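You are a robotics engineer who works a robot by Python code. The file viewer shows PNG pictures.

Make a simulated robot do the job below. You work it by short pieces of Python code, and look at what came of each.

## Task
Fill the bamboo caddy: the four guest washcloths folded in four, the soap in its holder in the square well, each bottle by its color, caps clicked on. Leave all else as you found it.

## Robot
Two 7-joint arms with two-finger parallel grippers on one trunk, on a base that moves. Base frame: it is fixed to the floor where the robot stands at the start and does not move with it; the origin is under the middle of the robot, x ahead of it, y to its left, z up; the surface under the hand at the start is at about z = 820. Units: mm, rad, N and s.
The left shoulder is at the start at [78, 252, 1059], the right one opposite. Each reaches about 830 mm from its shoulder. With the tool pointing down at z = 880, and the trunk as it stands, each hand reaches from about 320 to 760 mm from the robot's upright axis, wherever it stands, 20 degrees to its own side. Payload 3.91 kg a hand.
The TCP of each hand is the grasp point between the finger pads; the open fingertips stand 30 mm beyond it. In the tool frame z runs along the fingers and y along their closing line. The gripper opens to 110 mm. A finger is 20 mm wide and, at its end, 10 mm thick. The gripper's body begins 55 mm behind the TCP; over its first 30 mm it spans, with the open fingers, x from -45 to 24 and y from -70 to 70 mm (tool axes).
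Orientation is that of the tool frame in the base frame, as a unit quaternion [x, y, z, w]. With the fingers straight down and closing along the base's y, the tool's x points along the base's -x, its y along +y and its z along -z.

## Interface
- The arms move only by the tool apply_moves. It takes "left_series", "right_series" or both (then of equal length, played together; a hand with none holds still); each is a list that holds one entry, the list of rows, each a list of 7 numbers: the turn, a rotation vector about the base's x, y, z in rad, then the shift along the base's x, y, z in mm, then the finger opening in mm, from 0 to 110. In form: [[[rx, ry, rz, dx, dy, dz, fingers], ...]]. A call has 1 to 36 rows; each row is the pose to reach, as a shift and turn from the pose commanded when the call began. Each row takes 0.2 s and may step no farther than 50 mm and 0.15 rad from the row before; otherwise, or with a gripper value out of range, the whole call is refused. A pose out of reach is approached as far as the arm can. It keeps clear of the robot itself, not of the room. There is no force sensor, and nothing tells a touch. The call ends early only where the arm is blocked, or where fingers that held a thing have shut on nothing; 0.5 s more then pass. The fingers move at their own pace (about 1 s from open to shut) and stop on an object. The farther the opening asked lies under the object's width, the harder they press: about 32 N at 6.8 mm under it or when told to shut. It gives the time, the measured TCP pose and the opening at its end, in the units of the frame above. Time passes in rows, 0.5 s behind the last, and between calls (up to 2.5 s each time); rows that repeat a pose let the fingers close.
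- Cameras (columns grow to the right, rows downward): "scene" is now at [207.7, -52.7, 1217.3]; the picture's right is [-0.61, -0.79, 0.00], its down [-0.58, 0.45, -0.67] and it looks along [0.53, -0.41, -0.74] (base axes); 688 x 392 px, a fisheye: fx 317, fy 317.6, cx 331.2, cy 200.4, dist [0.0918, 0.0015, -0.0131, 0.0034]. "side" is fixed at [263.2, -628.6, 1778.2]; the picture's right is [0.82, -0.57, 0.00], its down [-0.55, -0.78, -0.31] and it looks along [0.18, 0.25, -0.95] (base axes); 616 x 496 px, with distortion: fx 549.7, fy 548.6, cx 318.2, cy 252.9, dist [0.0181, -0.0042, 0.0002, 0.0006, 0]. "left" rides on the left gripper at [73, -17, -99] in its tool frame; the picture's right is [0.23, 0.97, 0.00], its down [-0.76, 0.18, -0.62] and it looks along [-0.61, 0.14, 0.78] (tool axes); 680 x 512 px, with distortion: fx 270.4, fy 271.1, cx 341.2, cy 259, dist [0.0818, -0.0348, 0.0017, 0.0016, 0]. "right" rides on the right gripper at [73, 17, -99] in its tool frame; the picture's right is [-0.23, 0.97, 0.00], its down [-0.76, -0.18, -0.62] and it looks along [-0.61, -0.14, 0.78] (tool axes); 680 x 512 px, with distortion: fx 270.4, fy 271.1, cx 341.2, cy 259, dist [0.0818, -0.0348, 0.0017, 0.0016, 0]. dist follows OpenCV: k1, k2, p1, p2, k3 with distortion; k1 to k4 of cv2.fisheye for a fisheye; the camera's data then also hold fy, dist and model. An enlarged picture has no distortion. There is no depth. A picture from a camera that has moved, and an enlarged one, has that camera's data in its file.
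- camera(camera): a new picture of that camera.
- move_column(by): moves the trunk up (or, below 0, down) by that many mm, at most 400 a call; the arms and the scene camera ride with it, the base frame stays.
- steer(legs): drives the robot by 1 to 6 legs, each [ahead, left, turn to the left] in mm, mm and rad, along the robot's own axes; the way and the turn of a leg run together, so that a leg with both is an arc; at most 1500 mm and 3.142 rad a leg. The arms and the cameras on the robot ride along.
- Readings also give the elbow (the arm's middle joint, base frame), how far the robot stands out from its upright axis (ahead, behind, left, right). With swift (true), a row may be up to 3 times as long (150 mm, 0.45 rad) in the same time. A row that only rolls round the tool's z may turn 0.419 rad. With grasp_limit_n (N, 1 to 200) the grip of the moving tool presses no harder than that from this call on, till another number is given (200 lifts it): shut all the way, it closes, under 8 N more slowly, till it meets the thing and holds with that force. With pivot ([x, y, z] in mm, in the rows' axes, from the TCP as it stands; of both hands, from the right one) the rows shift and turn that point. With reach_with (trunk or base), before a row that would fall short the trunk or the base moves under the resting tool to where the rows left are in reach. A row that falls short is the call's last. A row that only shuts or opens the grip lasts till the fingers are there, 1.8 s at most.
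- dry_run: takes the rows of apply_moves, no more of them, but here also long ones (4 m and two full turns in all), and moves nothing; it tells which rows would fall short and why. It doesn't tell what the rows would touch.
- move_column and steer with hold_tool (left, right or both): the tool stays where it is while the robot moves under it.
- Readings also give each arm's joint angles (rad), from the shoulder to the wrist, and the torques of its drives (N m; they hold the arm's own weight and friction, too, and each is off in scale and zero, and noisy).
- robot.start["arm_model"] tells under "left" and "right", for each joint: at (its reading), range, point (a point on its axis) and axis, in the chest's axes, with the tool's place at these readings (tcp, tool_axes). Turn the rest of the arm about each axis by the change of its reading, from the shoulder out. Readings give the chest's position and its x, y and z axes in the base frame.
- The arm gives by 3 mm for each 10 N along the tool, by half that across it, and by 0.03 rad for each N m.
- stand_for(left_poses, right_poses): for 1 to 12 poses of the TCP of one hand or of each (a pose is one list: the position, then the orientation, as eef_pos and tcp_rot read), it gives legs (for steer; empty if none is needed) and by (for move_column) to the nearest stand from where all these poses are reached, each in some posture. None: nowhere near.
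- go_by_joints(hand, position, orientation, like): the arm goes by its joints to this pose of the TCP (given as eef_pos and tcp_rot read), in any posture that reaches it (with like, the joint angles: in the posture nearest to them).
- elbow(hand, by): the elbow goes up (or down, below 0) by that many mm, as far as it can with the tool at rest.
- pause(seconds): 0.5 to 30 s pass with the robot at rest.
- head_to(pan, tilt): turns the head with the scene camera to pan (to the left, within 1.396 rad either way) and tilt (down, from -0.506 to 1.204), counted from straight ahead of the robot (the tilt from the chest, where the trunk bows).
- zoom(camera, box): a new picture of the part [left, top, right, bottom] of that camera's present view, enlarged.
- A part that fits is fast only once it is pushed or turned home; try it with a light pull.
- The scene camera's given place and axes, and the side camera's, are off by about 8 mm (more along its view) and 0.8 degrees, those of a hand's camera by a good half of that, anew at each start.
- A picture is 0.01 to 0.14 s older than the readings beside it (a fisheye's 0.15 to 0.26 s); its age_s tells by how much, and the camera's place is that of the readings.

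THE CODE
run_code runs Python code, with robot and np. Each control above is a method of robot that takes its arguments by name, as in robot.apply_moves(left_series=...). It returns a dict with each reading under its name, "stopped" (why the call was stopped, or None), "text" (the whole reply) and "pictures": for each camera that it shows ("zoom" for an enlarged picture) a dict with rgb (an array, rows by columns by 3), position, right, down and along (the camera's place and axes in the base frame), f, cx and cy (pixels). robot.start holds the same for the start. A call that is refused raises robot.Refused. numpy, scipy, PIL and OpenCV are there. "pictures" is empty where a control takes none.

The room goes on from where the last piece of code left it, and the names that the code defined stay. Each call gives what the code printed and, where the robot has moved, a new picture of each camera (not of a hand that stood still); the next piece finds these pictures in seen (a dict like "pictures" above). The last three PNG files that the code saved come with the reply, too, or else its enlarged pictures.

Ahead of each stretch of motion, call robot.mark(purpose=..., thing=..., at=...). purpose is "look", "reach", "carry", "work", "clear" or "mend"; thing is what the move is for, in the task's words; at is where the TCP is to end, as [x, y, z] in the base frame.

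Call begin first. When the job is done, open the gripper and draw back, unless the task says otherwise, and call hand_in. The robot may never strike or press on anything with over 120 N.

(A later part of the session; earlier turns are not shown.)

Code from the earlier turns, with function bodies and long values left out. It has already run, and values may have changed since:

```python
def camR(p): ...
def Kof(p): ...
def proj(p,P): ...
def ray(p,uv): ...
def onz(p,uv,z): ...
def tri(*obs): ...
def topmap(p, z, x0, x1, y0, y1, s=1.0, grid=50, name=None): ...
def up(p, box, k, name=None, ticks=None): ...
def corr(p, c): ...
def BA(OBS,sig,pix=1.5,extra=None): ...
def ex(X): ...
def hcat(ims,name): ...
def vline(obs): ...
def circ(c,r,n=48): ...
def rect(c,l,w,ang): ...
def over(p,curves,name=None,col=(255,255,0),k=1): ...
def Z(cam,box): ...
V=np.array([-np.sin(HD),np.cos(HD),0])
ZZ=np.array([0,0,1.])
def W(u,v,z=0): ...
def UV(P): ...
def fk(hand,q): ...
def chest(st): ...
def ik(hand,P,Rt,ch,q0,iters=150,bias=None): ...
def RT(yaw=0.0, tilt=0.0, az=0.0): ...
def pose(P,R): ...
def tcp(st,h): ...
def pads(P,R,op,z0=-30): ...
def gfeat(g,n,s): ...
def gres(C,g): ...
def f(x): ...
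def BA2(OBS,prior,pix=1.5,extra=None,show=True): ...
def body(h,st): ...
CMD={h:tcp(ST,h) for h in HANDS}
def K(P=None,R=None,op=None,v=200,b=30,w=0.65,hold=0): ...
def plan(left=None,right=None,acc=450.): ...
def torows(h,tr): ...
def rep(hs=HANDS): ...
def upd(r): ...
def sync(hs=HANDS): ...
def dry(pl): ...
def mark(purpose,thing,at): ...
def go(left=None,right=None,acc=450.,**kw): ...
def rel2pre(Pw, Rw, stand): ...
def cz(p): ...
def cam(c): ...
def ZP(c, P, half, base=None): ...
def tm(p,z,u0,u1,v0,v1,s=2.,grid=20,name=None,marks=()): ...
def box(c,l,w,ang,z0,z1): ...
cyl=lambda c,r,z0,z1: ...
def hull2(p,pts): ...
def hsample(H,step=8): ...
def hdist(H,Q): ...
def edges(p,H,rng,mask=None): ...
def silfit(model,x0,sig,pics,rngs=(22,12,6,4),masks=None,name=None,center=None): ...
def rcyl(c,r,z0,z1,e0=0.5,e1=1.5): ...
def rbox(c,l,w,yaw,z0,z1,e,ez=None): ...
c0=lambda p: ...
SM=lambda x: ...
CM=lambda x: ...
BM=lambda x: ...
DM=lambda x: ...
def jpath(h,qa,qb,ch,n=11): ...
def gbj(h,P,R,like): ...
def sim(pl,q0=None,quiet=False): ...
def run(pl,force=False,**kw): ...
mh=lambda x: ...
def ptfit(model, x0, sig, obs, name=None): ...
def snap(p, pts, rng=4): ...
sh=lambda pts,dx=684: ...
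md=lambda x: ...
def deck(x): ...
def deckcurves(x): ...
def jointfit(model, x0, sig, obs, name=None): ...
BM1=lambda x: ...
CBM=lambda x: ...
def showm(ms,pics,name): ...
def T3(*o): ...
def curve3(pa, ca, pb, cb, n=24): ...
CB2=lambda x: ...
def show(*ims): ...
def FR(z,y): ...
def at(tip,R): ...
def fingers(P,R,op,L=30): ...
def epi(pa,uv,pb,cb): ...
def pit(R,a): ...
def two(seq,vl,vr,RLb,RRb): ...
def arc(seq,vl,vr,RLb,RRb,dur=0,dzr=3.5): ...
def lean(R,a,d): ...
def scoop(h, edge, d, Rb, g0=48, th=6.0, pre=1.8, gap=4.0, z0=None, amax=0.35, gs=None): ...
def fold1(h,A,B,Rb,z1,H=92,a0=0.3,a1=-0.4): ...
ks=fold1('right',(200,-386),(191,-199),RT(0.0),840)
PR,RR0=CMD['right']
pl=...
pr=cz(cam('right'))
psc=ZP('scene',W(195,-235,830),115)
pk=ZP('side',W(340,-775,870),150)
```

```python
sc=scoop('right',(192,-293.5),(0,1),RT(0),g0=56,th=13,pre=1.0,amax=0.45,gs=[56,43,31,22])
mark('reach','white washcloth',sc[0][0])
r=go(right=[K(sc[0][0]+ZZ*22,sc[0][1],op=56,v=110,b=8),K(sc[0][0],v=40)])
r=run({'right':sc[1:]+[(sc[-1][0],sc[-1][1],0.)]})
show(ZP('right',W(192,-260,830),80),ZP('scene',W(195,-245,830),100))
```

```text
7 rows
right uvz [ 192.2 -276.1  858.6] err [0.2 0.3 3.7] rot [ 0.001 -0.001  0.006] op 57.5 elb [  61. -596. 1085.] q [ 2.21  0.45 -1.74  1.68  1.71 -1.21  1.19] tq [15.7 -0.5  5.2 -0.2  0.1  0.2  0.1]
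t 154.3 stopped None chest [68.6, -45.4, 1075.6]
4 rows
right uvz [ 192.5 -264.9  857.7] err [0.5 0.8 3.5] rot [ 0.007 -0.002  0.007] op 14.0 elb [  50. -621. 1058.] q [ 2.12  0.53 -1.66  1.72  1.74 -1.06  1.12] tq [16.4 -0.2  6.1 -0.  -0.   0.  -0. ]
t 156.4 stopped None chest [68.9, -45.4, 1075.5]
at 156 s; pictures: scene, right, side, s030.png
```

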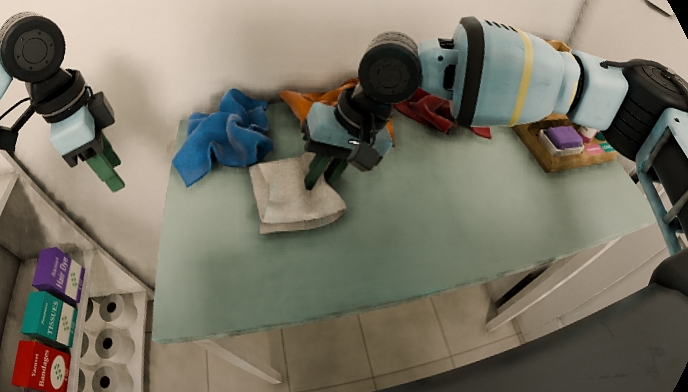

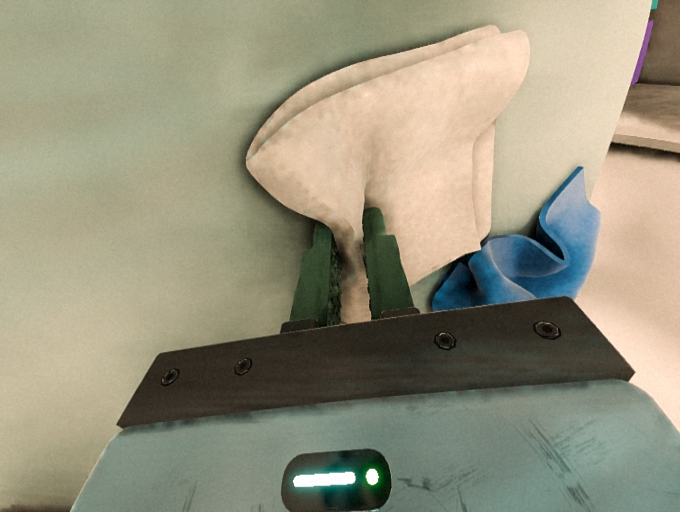

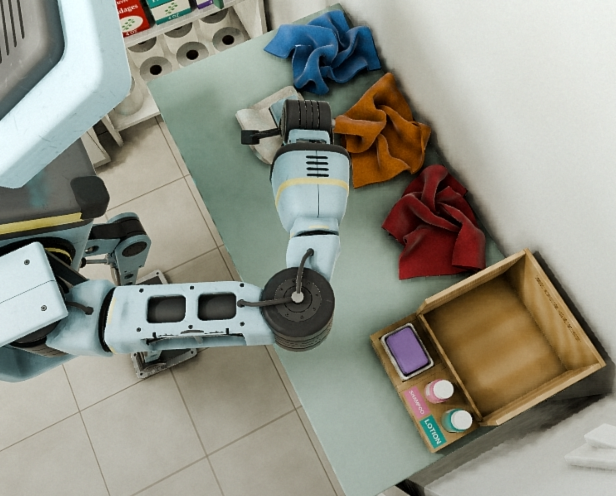

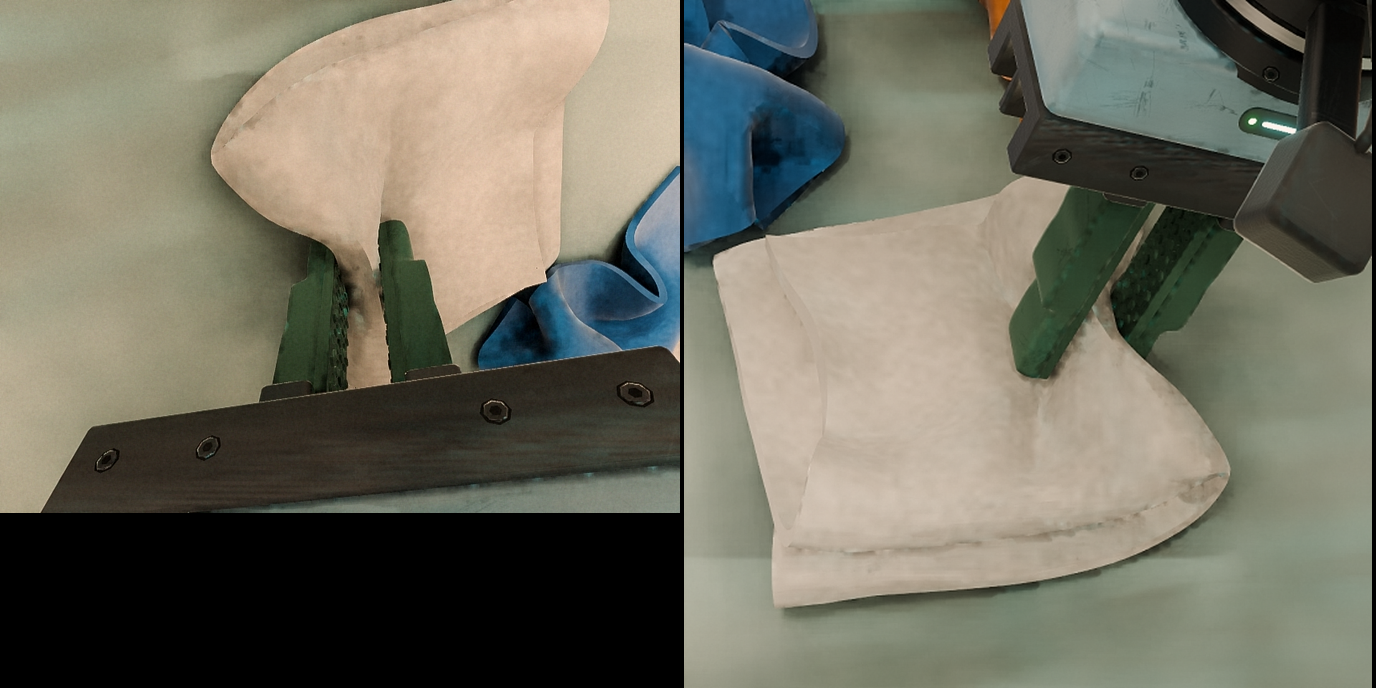

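```python
RB=lambda a:pit(RT(-np.pi/2),a)
mark('carry','white washcloth',at((335,-772,1010),RB(0.35)))
R0=CMD['right'][1]
pl=plan(right=[K(at((192,-255,930),R0),v=120,b=40),K(at((215,-400,1050),lean(RT(-0.5),0.35,(0.48,0.88))),lean(RT(-0.5),0.35,(0.48,0.88)),b=80),K(at((310,-690,1085),RB(0.35)),RB(0.35),b=50),K(at((335,-772,1075),RB(0.35)),v=130,b=25),K(at((335,-772,1010),RB(0.35)),v=90)])
if sim(pl): r=run(pl)
```

```text
sim right 25 rows; elbow min [ -57. -728. 1063.] max [  50. -621. 1173.] wrist max u 258 min v -771 q [ 2.49  0.9  -1.72  0.84  1.67 -1.47  1.5 ] margin [0.32 0.94 0.85 0.65 0.93 0.4  1.26] err 0.001 
25 rows
right uvz [ 324.1 -771.4 1040.4] err [ 0.5  0.6 -0.6] rot [ 0.003 -0.005  0.009] op 12.7 elb [ -36. -722. 1141.] q [ 2.5   0.91 -1.72  0.84  1.68 -1.47  1.49] tq [17.8 -5.   5.9 -0.6  0.2  0.4  0.2]
t 161.9 stopped None chest [69.6, -45.6, 1074.7]
at 162 s; pictures: scene, right, side
```

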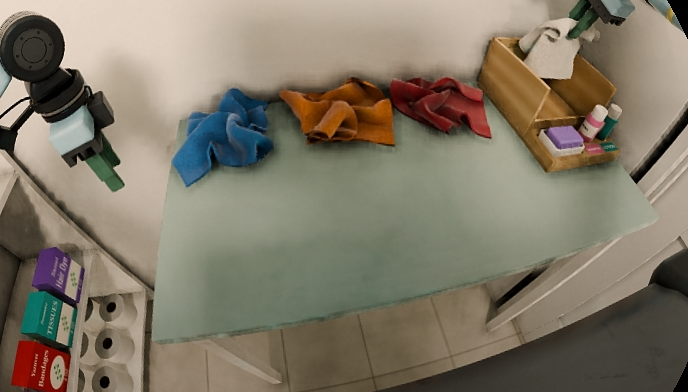

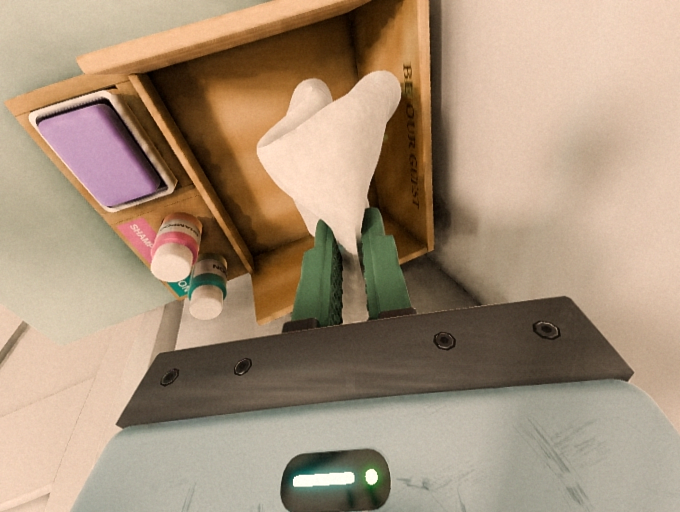

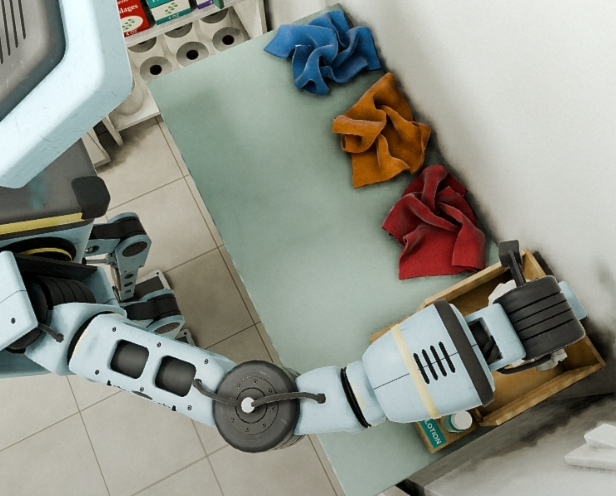

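```python
g1=cz(Z('scene',[495,0,625,110])); g2=cz(Z('right',[225,40,445,270])); g3=cz(Z('side',[440,230,600,420])); show(g1,g2); show(g3)
```

```text
at 163 s; pictures: s031.png, s032.png
```

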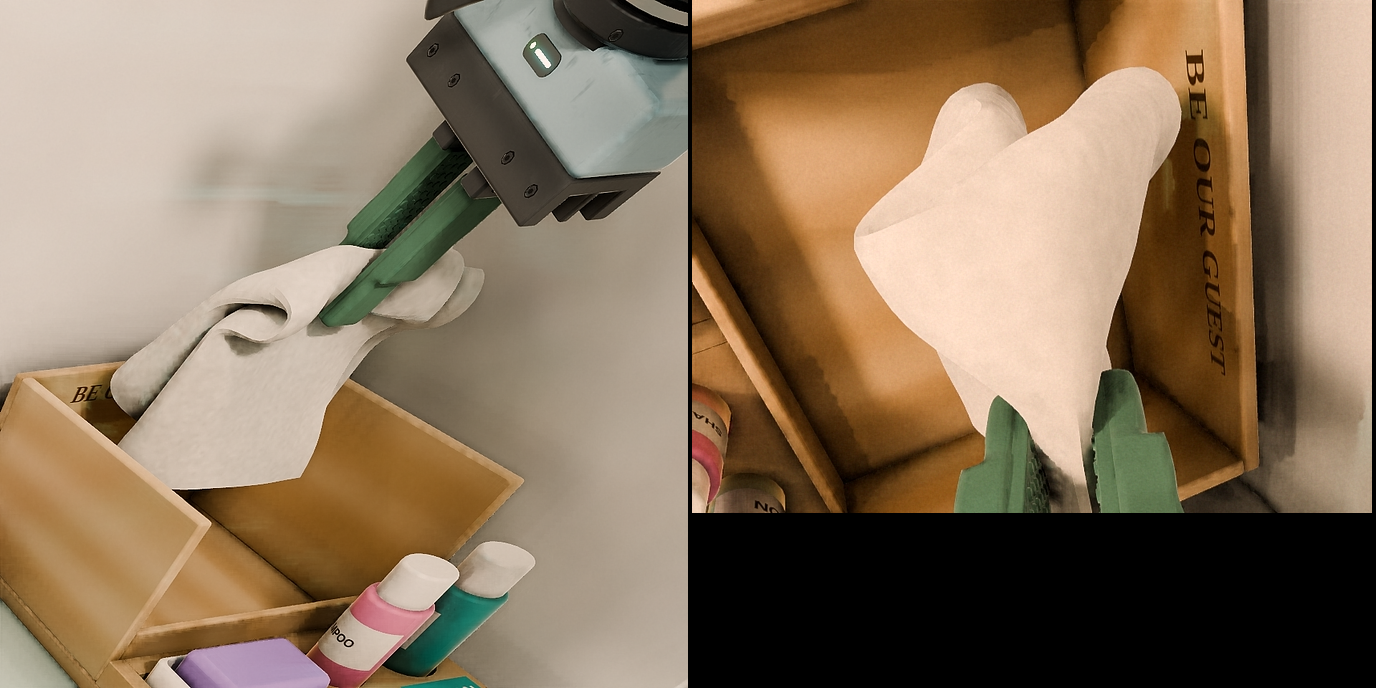

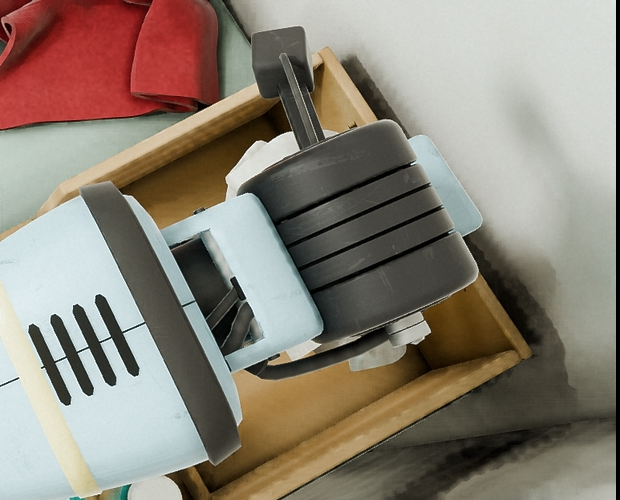

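```python
print('upper half end',T3((g1,(122,398)),(g2,(462,92))))
print('fold corner',T3((g1,(290,318)),(g2,(166,243))))
print('lower end ray', [ (z,UV(onz(g2,(285,95),z)).round(),proj(g1,onz(g2,(285,95),z)).round()) for z in (900,915,930)])
print('lower other corner', [ (z,UV(onz(g1,(300,478),z)).round()) for z in (895,905,915)])
```

```text
upper half end (array([ 398.2, -726.1,  935. ]), [7.4, 7.4])
fold corner (array([ 303.4, -718.3, 1015.9]), [0.2, 0.2])
lower end ray [(900, array([ 358., -712.,  900.]), array([[100., 475.]])), (915, array([ 355., -711.,  915.]), array([[114., 456.]])), (930, array([ 351., -710.,  930.]), array([[128., 436.]]))]
lower other corner [(895, array([ 334., -850.,  895.])), (905, array([ 320., -831.,  905.])), (915, array([ 306., -811.,  915.]))]
at 163 s; pictures: none, as the robot has not moved
```

```python
def layin(dz=0,v=-772,du=0):
    return [K(at((u+du,v,z+dz),RB(a)),RB(a),**kw) for u,z,a,kw in ((345,975,0.4,dict(v=90,b=15)),(380,946,0.47,dict(v=80,b=8)),(372,924,0.5,dict(v=60,b=12)),(336,895,0.48,dict(v=75,b=15)),(308,864,0.3,dict(v=65,b=6)),(303,853,0.2,dict(v=40)))]
ks=layin(); mark('carry','white washcloth',ks[-1]['P'])
pl=plan(right=ks)
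if sim(pl): r=run(pl)
show(ZP('right',W(335,-772,840),110),ZP('scene',W(320,-772,860),120))
```

```text
sim right 15 rows; elbow min [ -73. -759. 1085.] max [ -25. -719. 1136.] wrist max u 276 min v -772 q [ 2.27  1.   -1.8   1.01  1.69 -1.32  1.57] margin [0.49 1.3  0.77 0.79 1.17 0.58 1.37] err 0.001 
15 rows
right uvz [ 296.8 -772.2  884.9] err [ 0.4 -0.2 -0.4] rot [-0.002 -0.01   0.006] op 12.4 elb [ -49. -743. 1083.] q [ 2.25  1.01 -1.77  1.02  1.68 -1.31  1.57] tq [16.2 -1.5  5.9 -0.5 -0.  -0.1 -0. ]
t 166.6 stopped None chest [69.3, -45.3, 1075.4]
at 167 s; pictures: scene, right, side, s033.png
```

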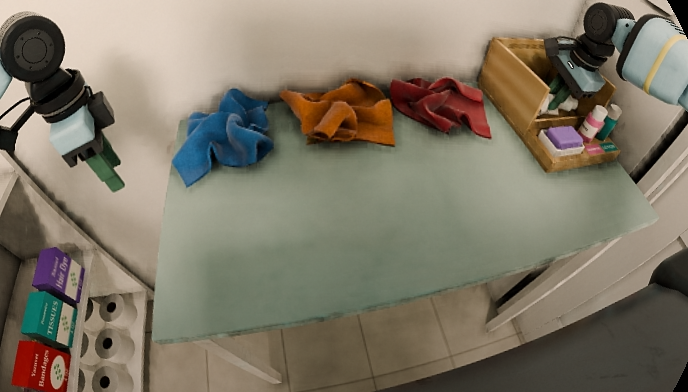

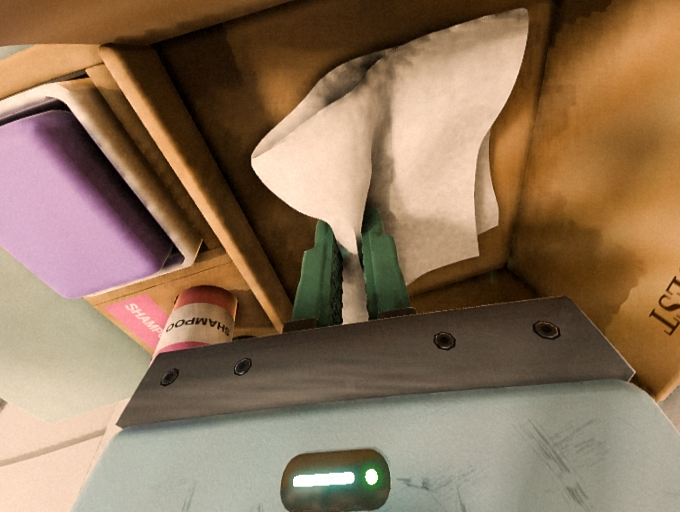

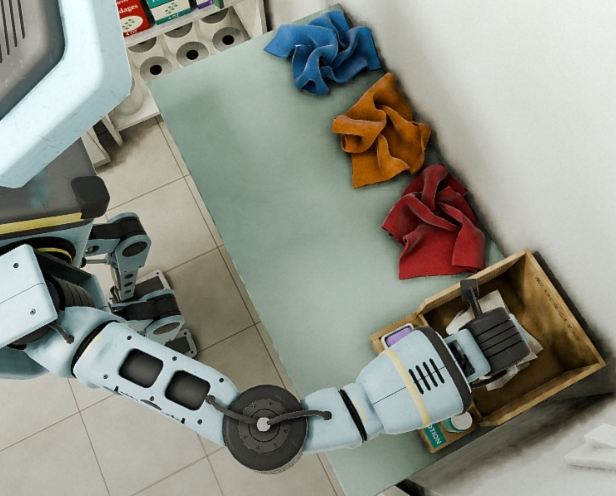

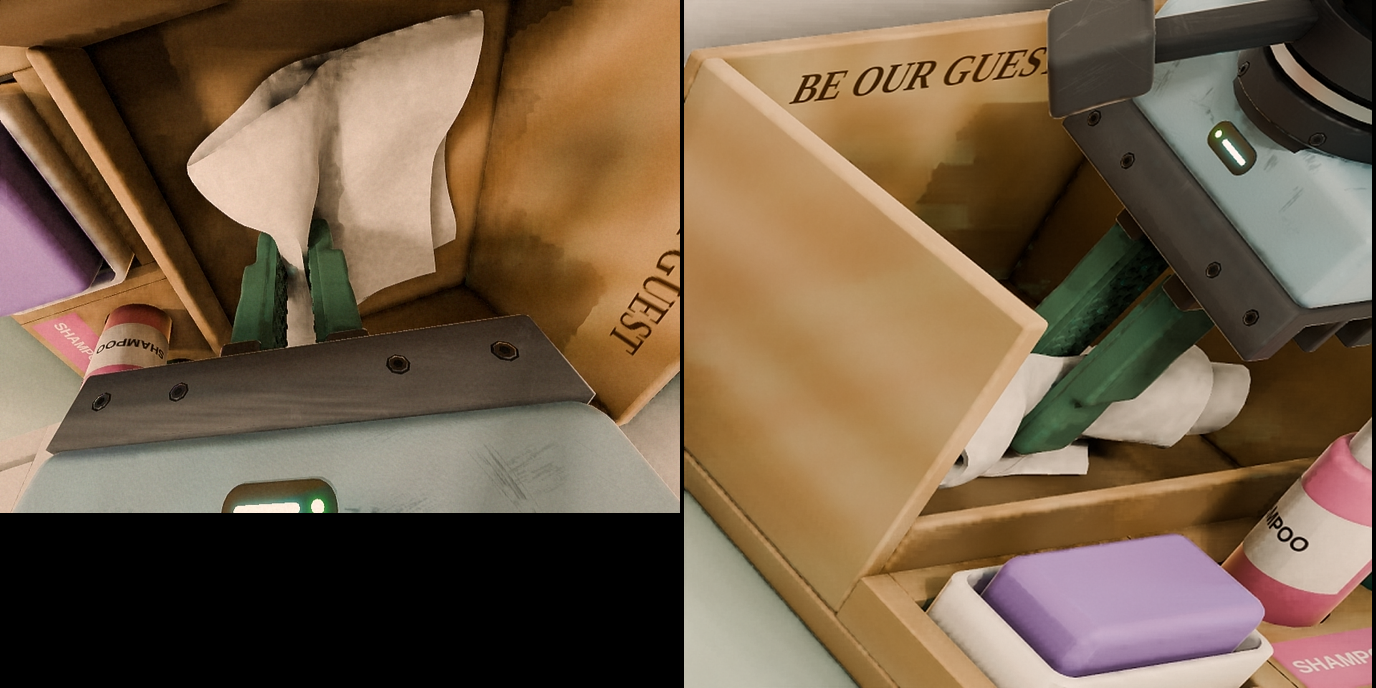

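```python
g1=ZP('scene',W(300,-770,845),75); g2=cz(Z('right',[240,0,540,230])); g3=ZP('side',W(335,-775,840),115); show(g1,g2); show(g3)
print([ (z,UV(onz(ZP('scene',W(320,-772,860),120),(404,472),z)).round()) for z in (828,)])
```

```text
[(828, array([ 292., -818.,  828.]))]
at 167 s; pictures: s034.png, s035.png
```

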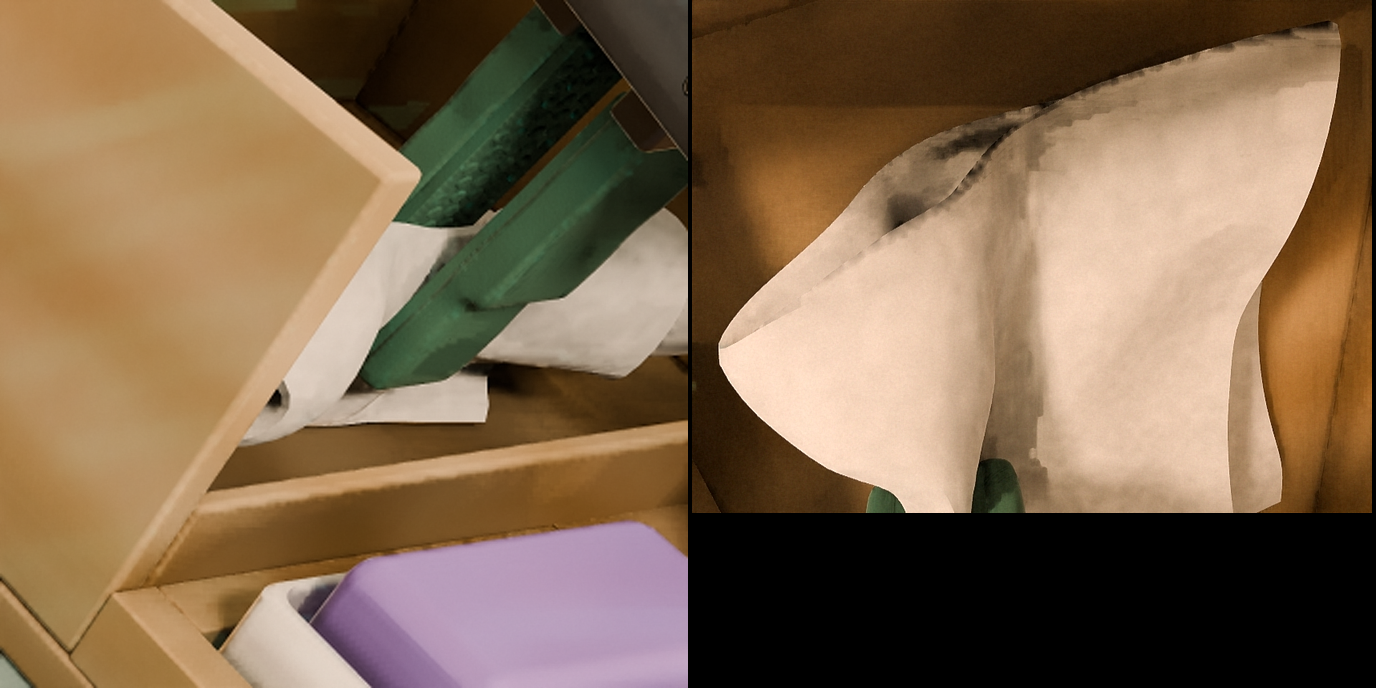

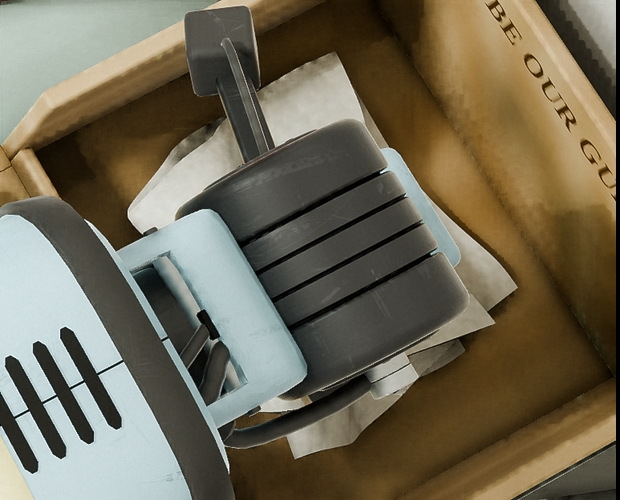

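```python
mark('mend','white washcloth',at((368,-772,958),RB(0.55)))
pl=plan(right=[K(at((315,-772,915),RB(0.35)),RB(0.35),v=90,b=25),K(at((350,-772,962),RB(0.55)),RB(0.55),v=90,b=10),K(at((368,-772,958),RB(0.55)),v=40)])
if sim(pl): r=run(pl)
r=robot.pause(seconds=0.5); upd(r)
g1=ZP('scene',W(350,-770,895),100); g2=cz(Z('right',[200,0,520,290])); show(g1,g2)
```

```text
sim right 9 rows; elbow min [ -71. -755. 1087.] max [ -53. -743. 1107.] wrist max u 254 min v -771 q [ 2.36  1.01 -1.68  1.01  1.63 -1.15  1.57] margin [0.59 1.41 0.8  0.98 1.19 0.69 1.38] err 0.001 
9 rows
right uvz [ 350.6 -771.8  985.8] err [-0.2  0.2 -0.3] rot [-0.004 -0.001  0.006] op 12.4 elb [ -53. -743. 1105.] q [ 2.35  1.01 -1.68  1.02  1.62 -1.15  1.57] tq [18.4 -2.6  7.4 -0.  -0.1  0.7  0. ]
t 169.4 stopped None chest [69.7, -45.5, 1074.8]
at 171 s; pictures: scene, right, side, s036.png
```

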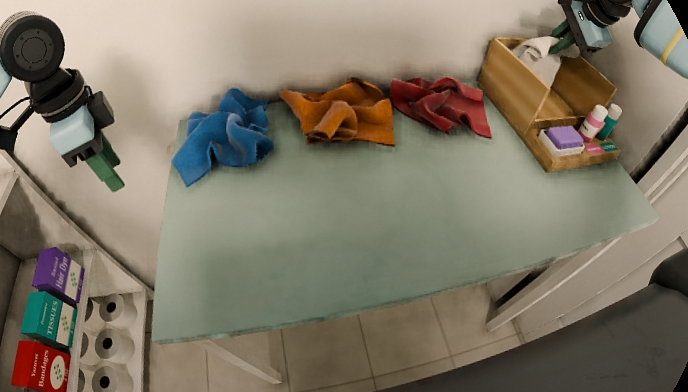

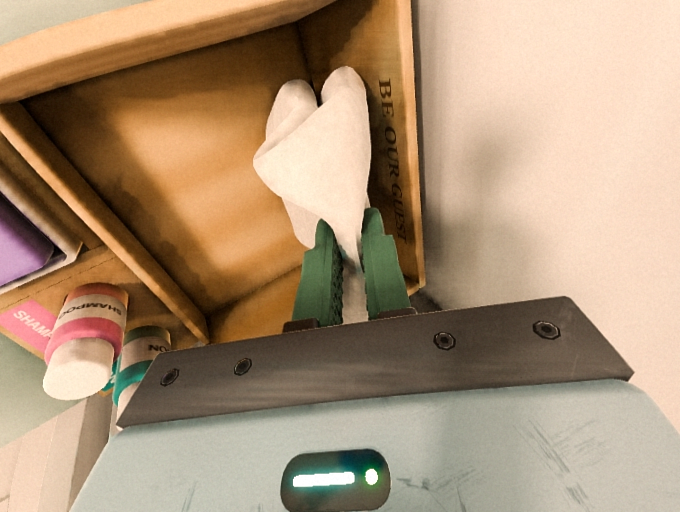

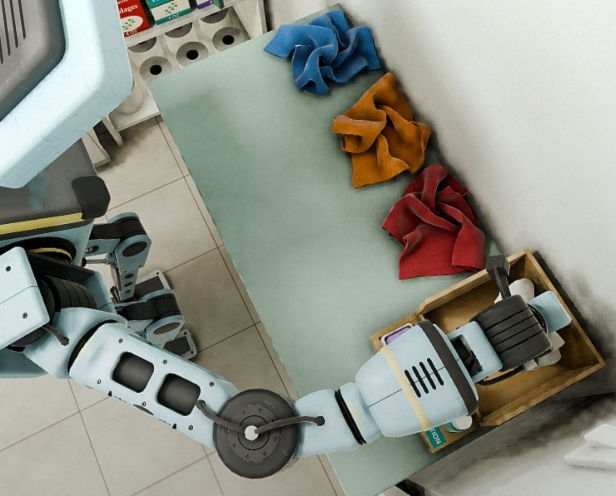

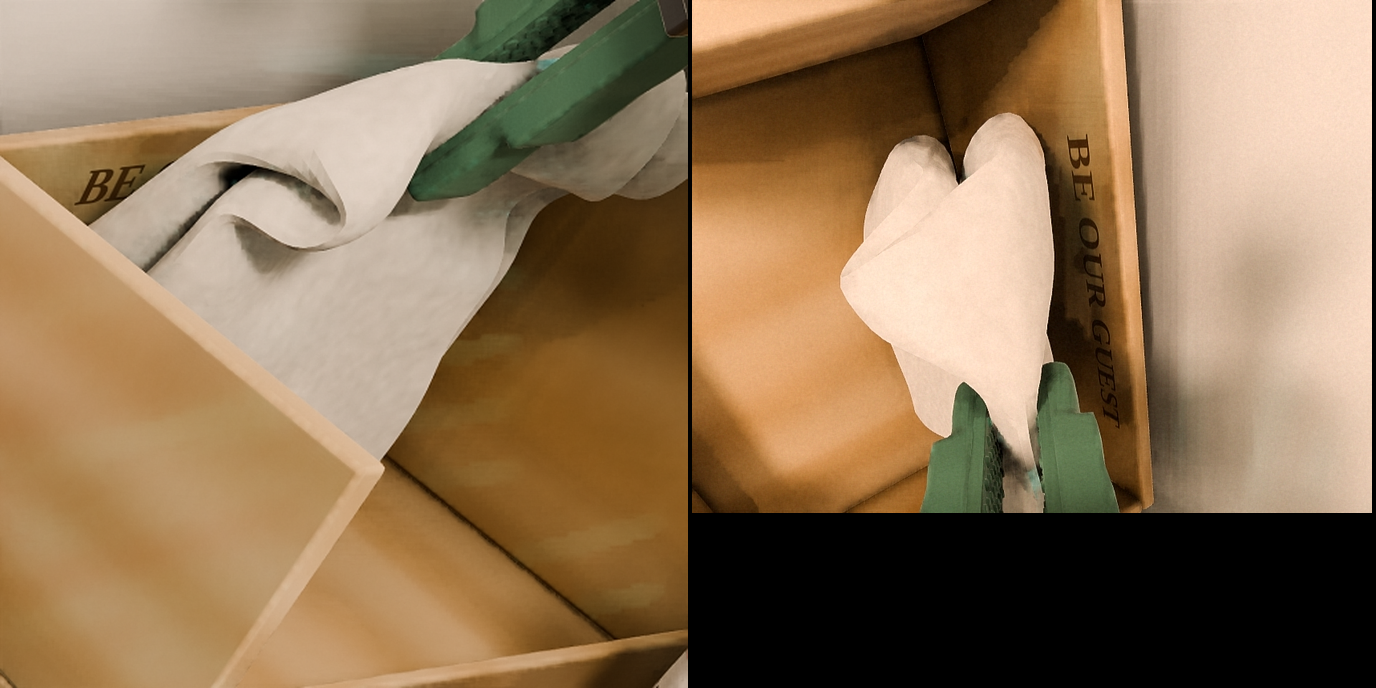

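```python
for n,uv in (('low left',(228,142)),('low right',(246,434)),('low right b',(225,412)),('up left',(315,118))):
    print(n,[UV(onz(g2,uv,z)).round() for z in (845,860,875)])
print(epi(g2,(246,434),g1,[(520,240),(445,350),(420,405),(380,458),(340,520)]))
print(epi(g2,(225,412),g1,[(520,240),(445,350),(420,405),(380,458),(340,520)]))
```

```text
low left [array([ 405., -710.,  845.]), array([ 399., -709.,  860.]), array([ 393., -708.,  875.])]
low right [array([ 368., -846.,  845.]), array([ 364., -836.,  860.]), array([ 360., -826.,  875.])]
low right b [array([ 361., -827.,  845.]), array([ 358., -818.,  860.]), array([ 355., -809.,  875.])]
up left [array([ 450., -712.,  845.]), array([ 441., -711.,  860.]), array([ 432., -709.,  875.])]
[(array([ 364.9, -838.2,  856.3]), np.float64(0.0))]
[(array([ 365.4, -839.4,  823.8]), np.float64(0.4))]
at 171 s; pictures: none, as the robot has not moved
```

```python
ks=[K(at((u,-772,z),RB(a)),RB(a),**kw) for u,z,a,kw in ((396,950,0.68,dict(v=60,b=6)),(396,935,0.68,dict(v=45,b=5)),(385,929.5,0.68,dict(v=45,b=8)),(360,925,0.66,dict(v=55,b=10)),(335,914,0.6,dict(v=55)))]
mark('mend','white washcloth',ks[-1]['P'])
pl=plan(right=ks)
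if sim(pl): r=run(pl)
g1=ZP('scene',W(335,-770,875),100); g2=cz(Z('right',[200,0,540,310])); show(g1,g2)
```

```text
sim right 11 rows; elbow min [ -99. -774. 1085.] max [ -50. -743. 1103.] wrist max u 255 min v -772 q [ 2.29  1.18 -1.7   1.29  1.55 -1.01  1.69] margin [0.63 1.38 0.86 0.98 1.24 0.9  1.31] err 0.001 
11 rows
right uvz [ 316.1 -772.3  941.2] err [-0.3 -0.3 -0. ] rot [-0.005 -0.01   0.008] op 12.4 elb [-101. -775. 1085.] q [ 2.3   1.19 -1.71  1.3   1.56 -1.    1.69] tq [15.  -2.7  8.2 -0.4  0.   0.7  0. ]
t 173.5 stopped None chest [69.6, -45.6, 1074.5]
at 174 s; pictures: scene, right, side, s037.png
```

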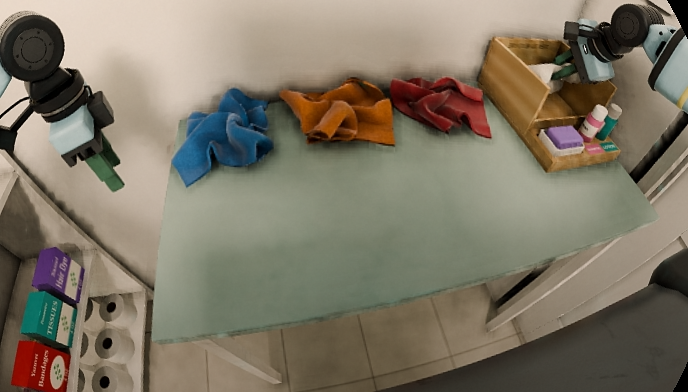

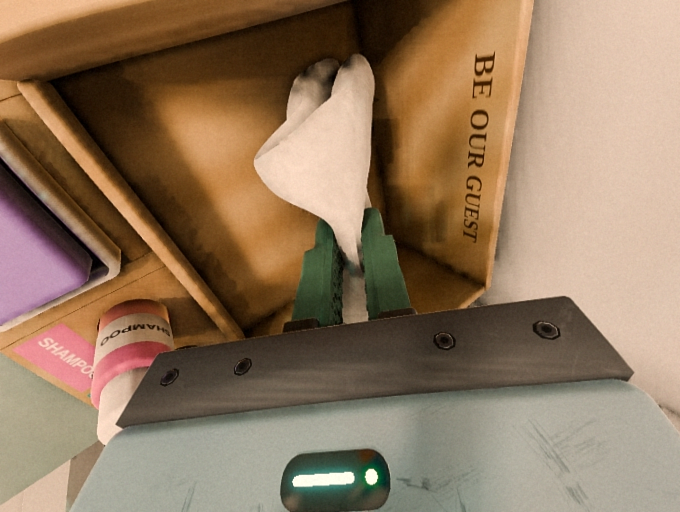

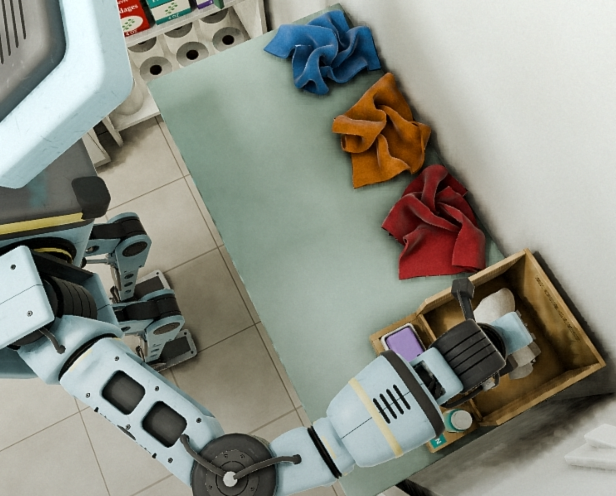

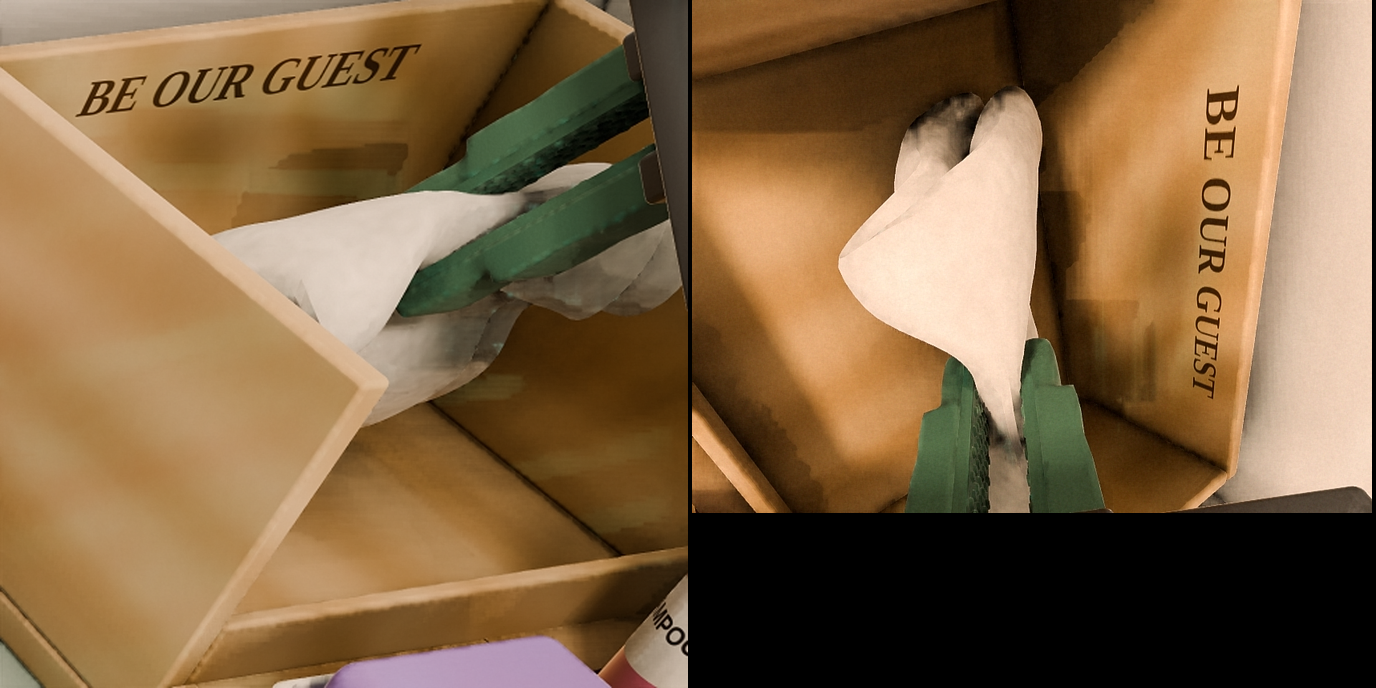

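```python
ks=[K(at((u,-772,z),RB(a)),RB(a),**kw) for u,z,a,kw in ((314,893,0.46,dict(v=60,b=10)),(301,868,0.27,dict(v=60,b=8)),(297,852,0.15,dict(v=40)))]
mark('carry','white washcloth',ks[-1]['P'])
pl=plan(right=ks)
if sim(pl): r=run(pl)
g1=ZP('scene',W(305,-770,855),90); g2=cz(Z('right',[200,0,580,330])); show(g1,g2)
```

```text
sim right 7 rows; elbow min [ -98. -773. 1083.] max [ -43. -738. 1086.] wrist max u 263 min v -772 q [ 2.26  0.98 -1.78  0.98  1.69 -1.37  1.56] margin [0.67 1.38 0.79 0.94 1.18 0.63 1.31] err 0.001 
7 rows
right uvz [ 292.1 -771.8  884.2] err [ 0.   0.2 -0.4] rot [-0.001 -0.01   0.009] op 12.2 elb [ -45. -739. 1084.] q [ 2.25  0.99 -1.77  0.98  1.68 -1.36  1.55] tq [16.6 -1.2  6.1 -0.5  0.   0.1 -0. ]
t 176.0 stopped None chest [69.0, -45.5, 1075.9]
at 176 s; pictures: scene, right, side, s038.png
```

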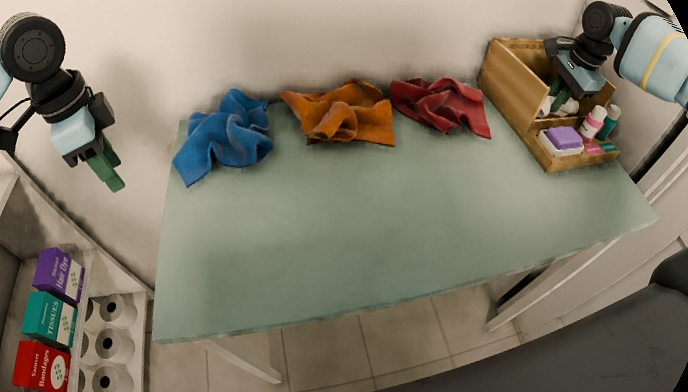

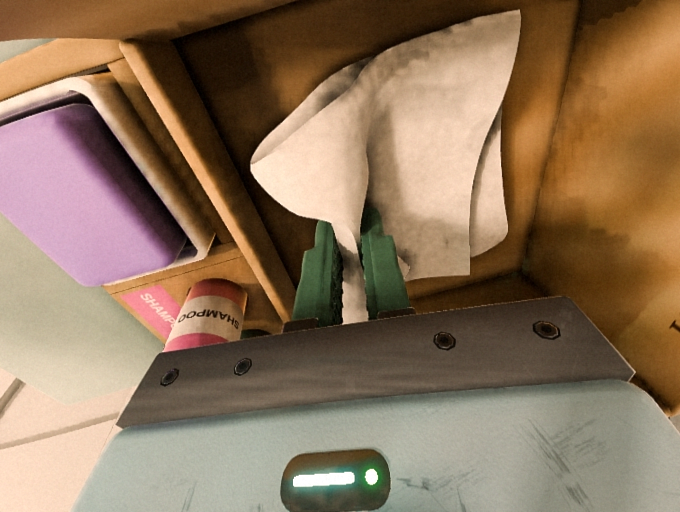

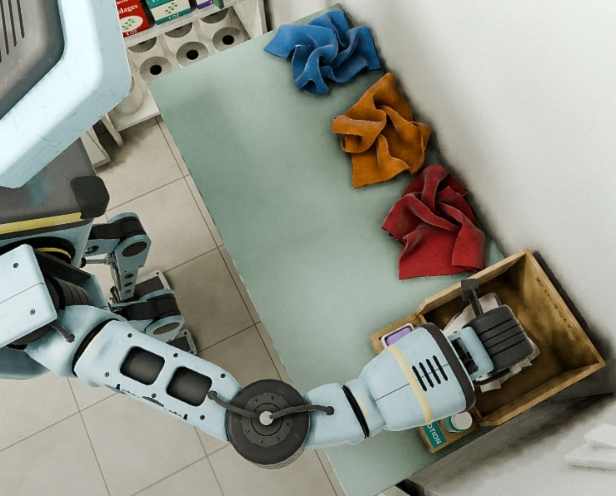

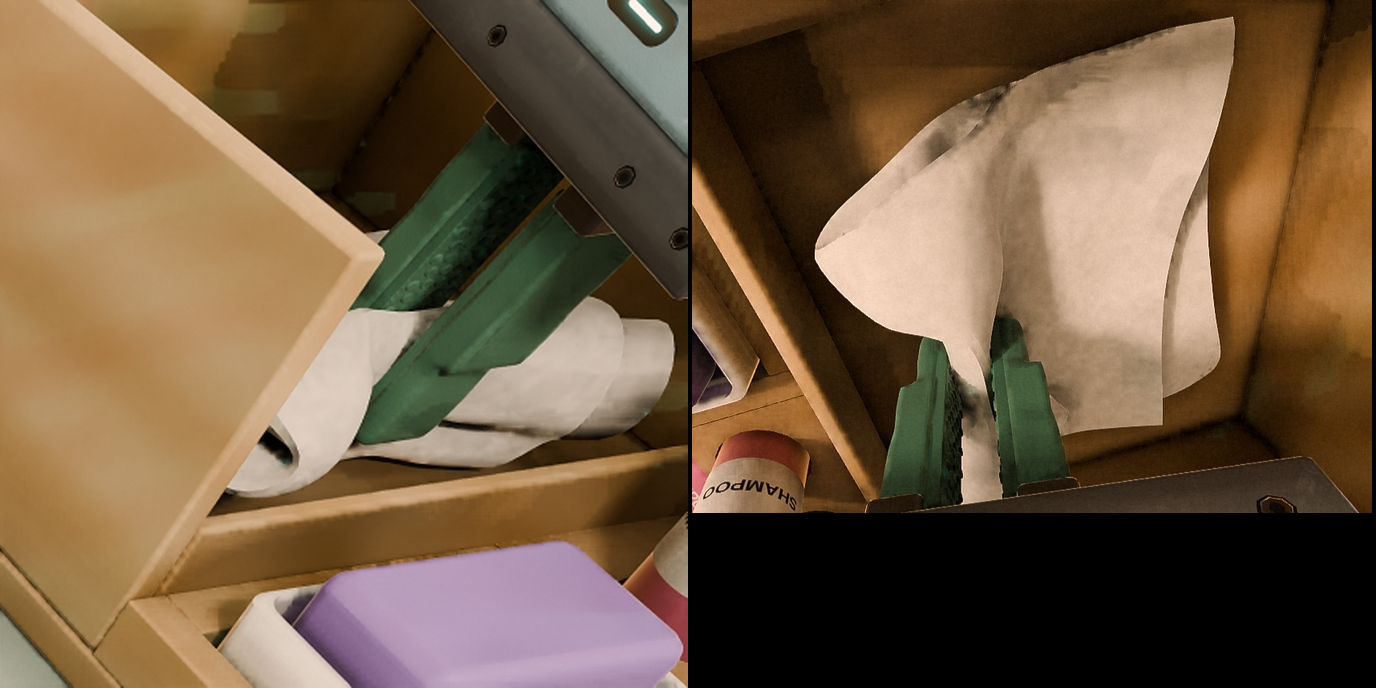

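```python
PR,RR0=CMD['right']
mark('clear','white washcloth',at((290,-740,985),RB(0.15)))
pl=plan(right=[K(PR+ZZ*3,op=42,v=30,b=0,hold=1),K(PR+ZZ*70,v=110,b=25),K(at((292,-755,985),RB(0.15)),v=130)])
if sim(pl): r=run(pl)
show(ZP('right',W(335,-772,840),110),ZP('scene',W(320,-772,860),110))
```

```text
sim right 9 rows; elbow min [ -43. -737. 1085.] max [ -41. -726. 1137.] wrist max u 263 min v -772 q [ 2.48  0.93 -1.74  0.94  1.67 -1.63  1.58] margin [0.48 1.33 0.79 0.91 1.18 0.37 1.43] err 0.0 
9 rows
right uvz [ 287.2 -755.3 1016.8] err [ 0.1 -0.3 -0.8] rot [-0.005 -0.009  0.007] op 42.1 elb [ -43. -728. 1139.] q [ 2.51  0.94 -1.78  0.96  1.7  -1.61  1.57] tq [17.2 -5.3  6.6 -0.8  0.   0.2 -0. ]
t 178.3 stopped None chest [69.4, -45.7, 1075.0]
at 178 s; pictures: scene, right, side, s039.png
```

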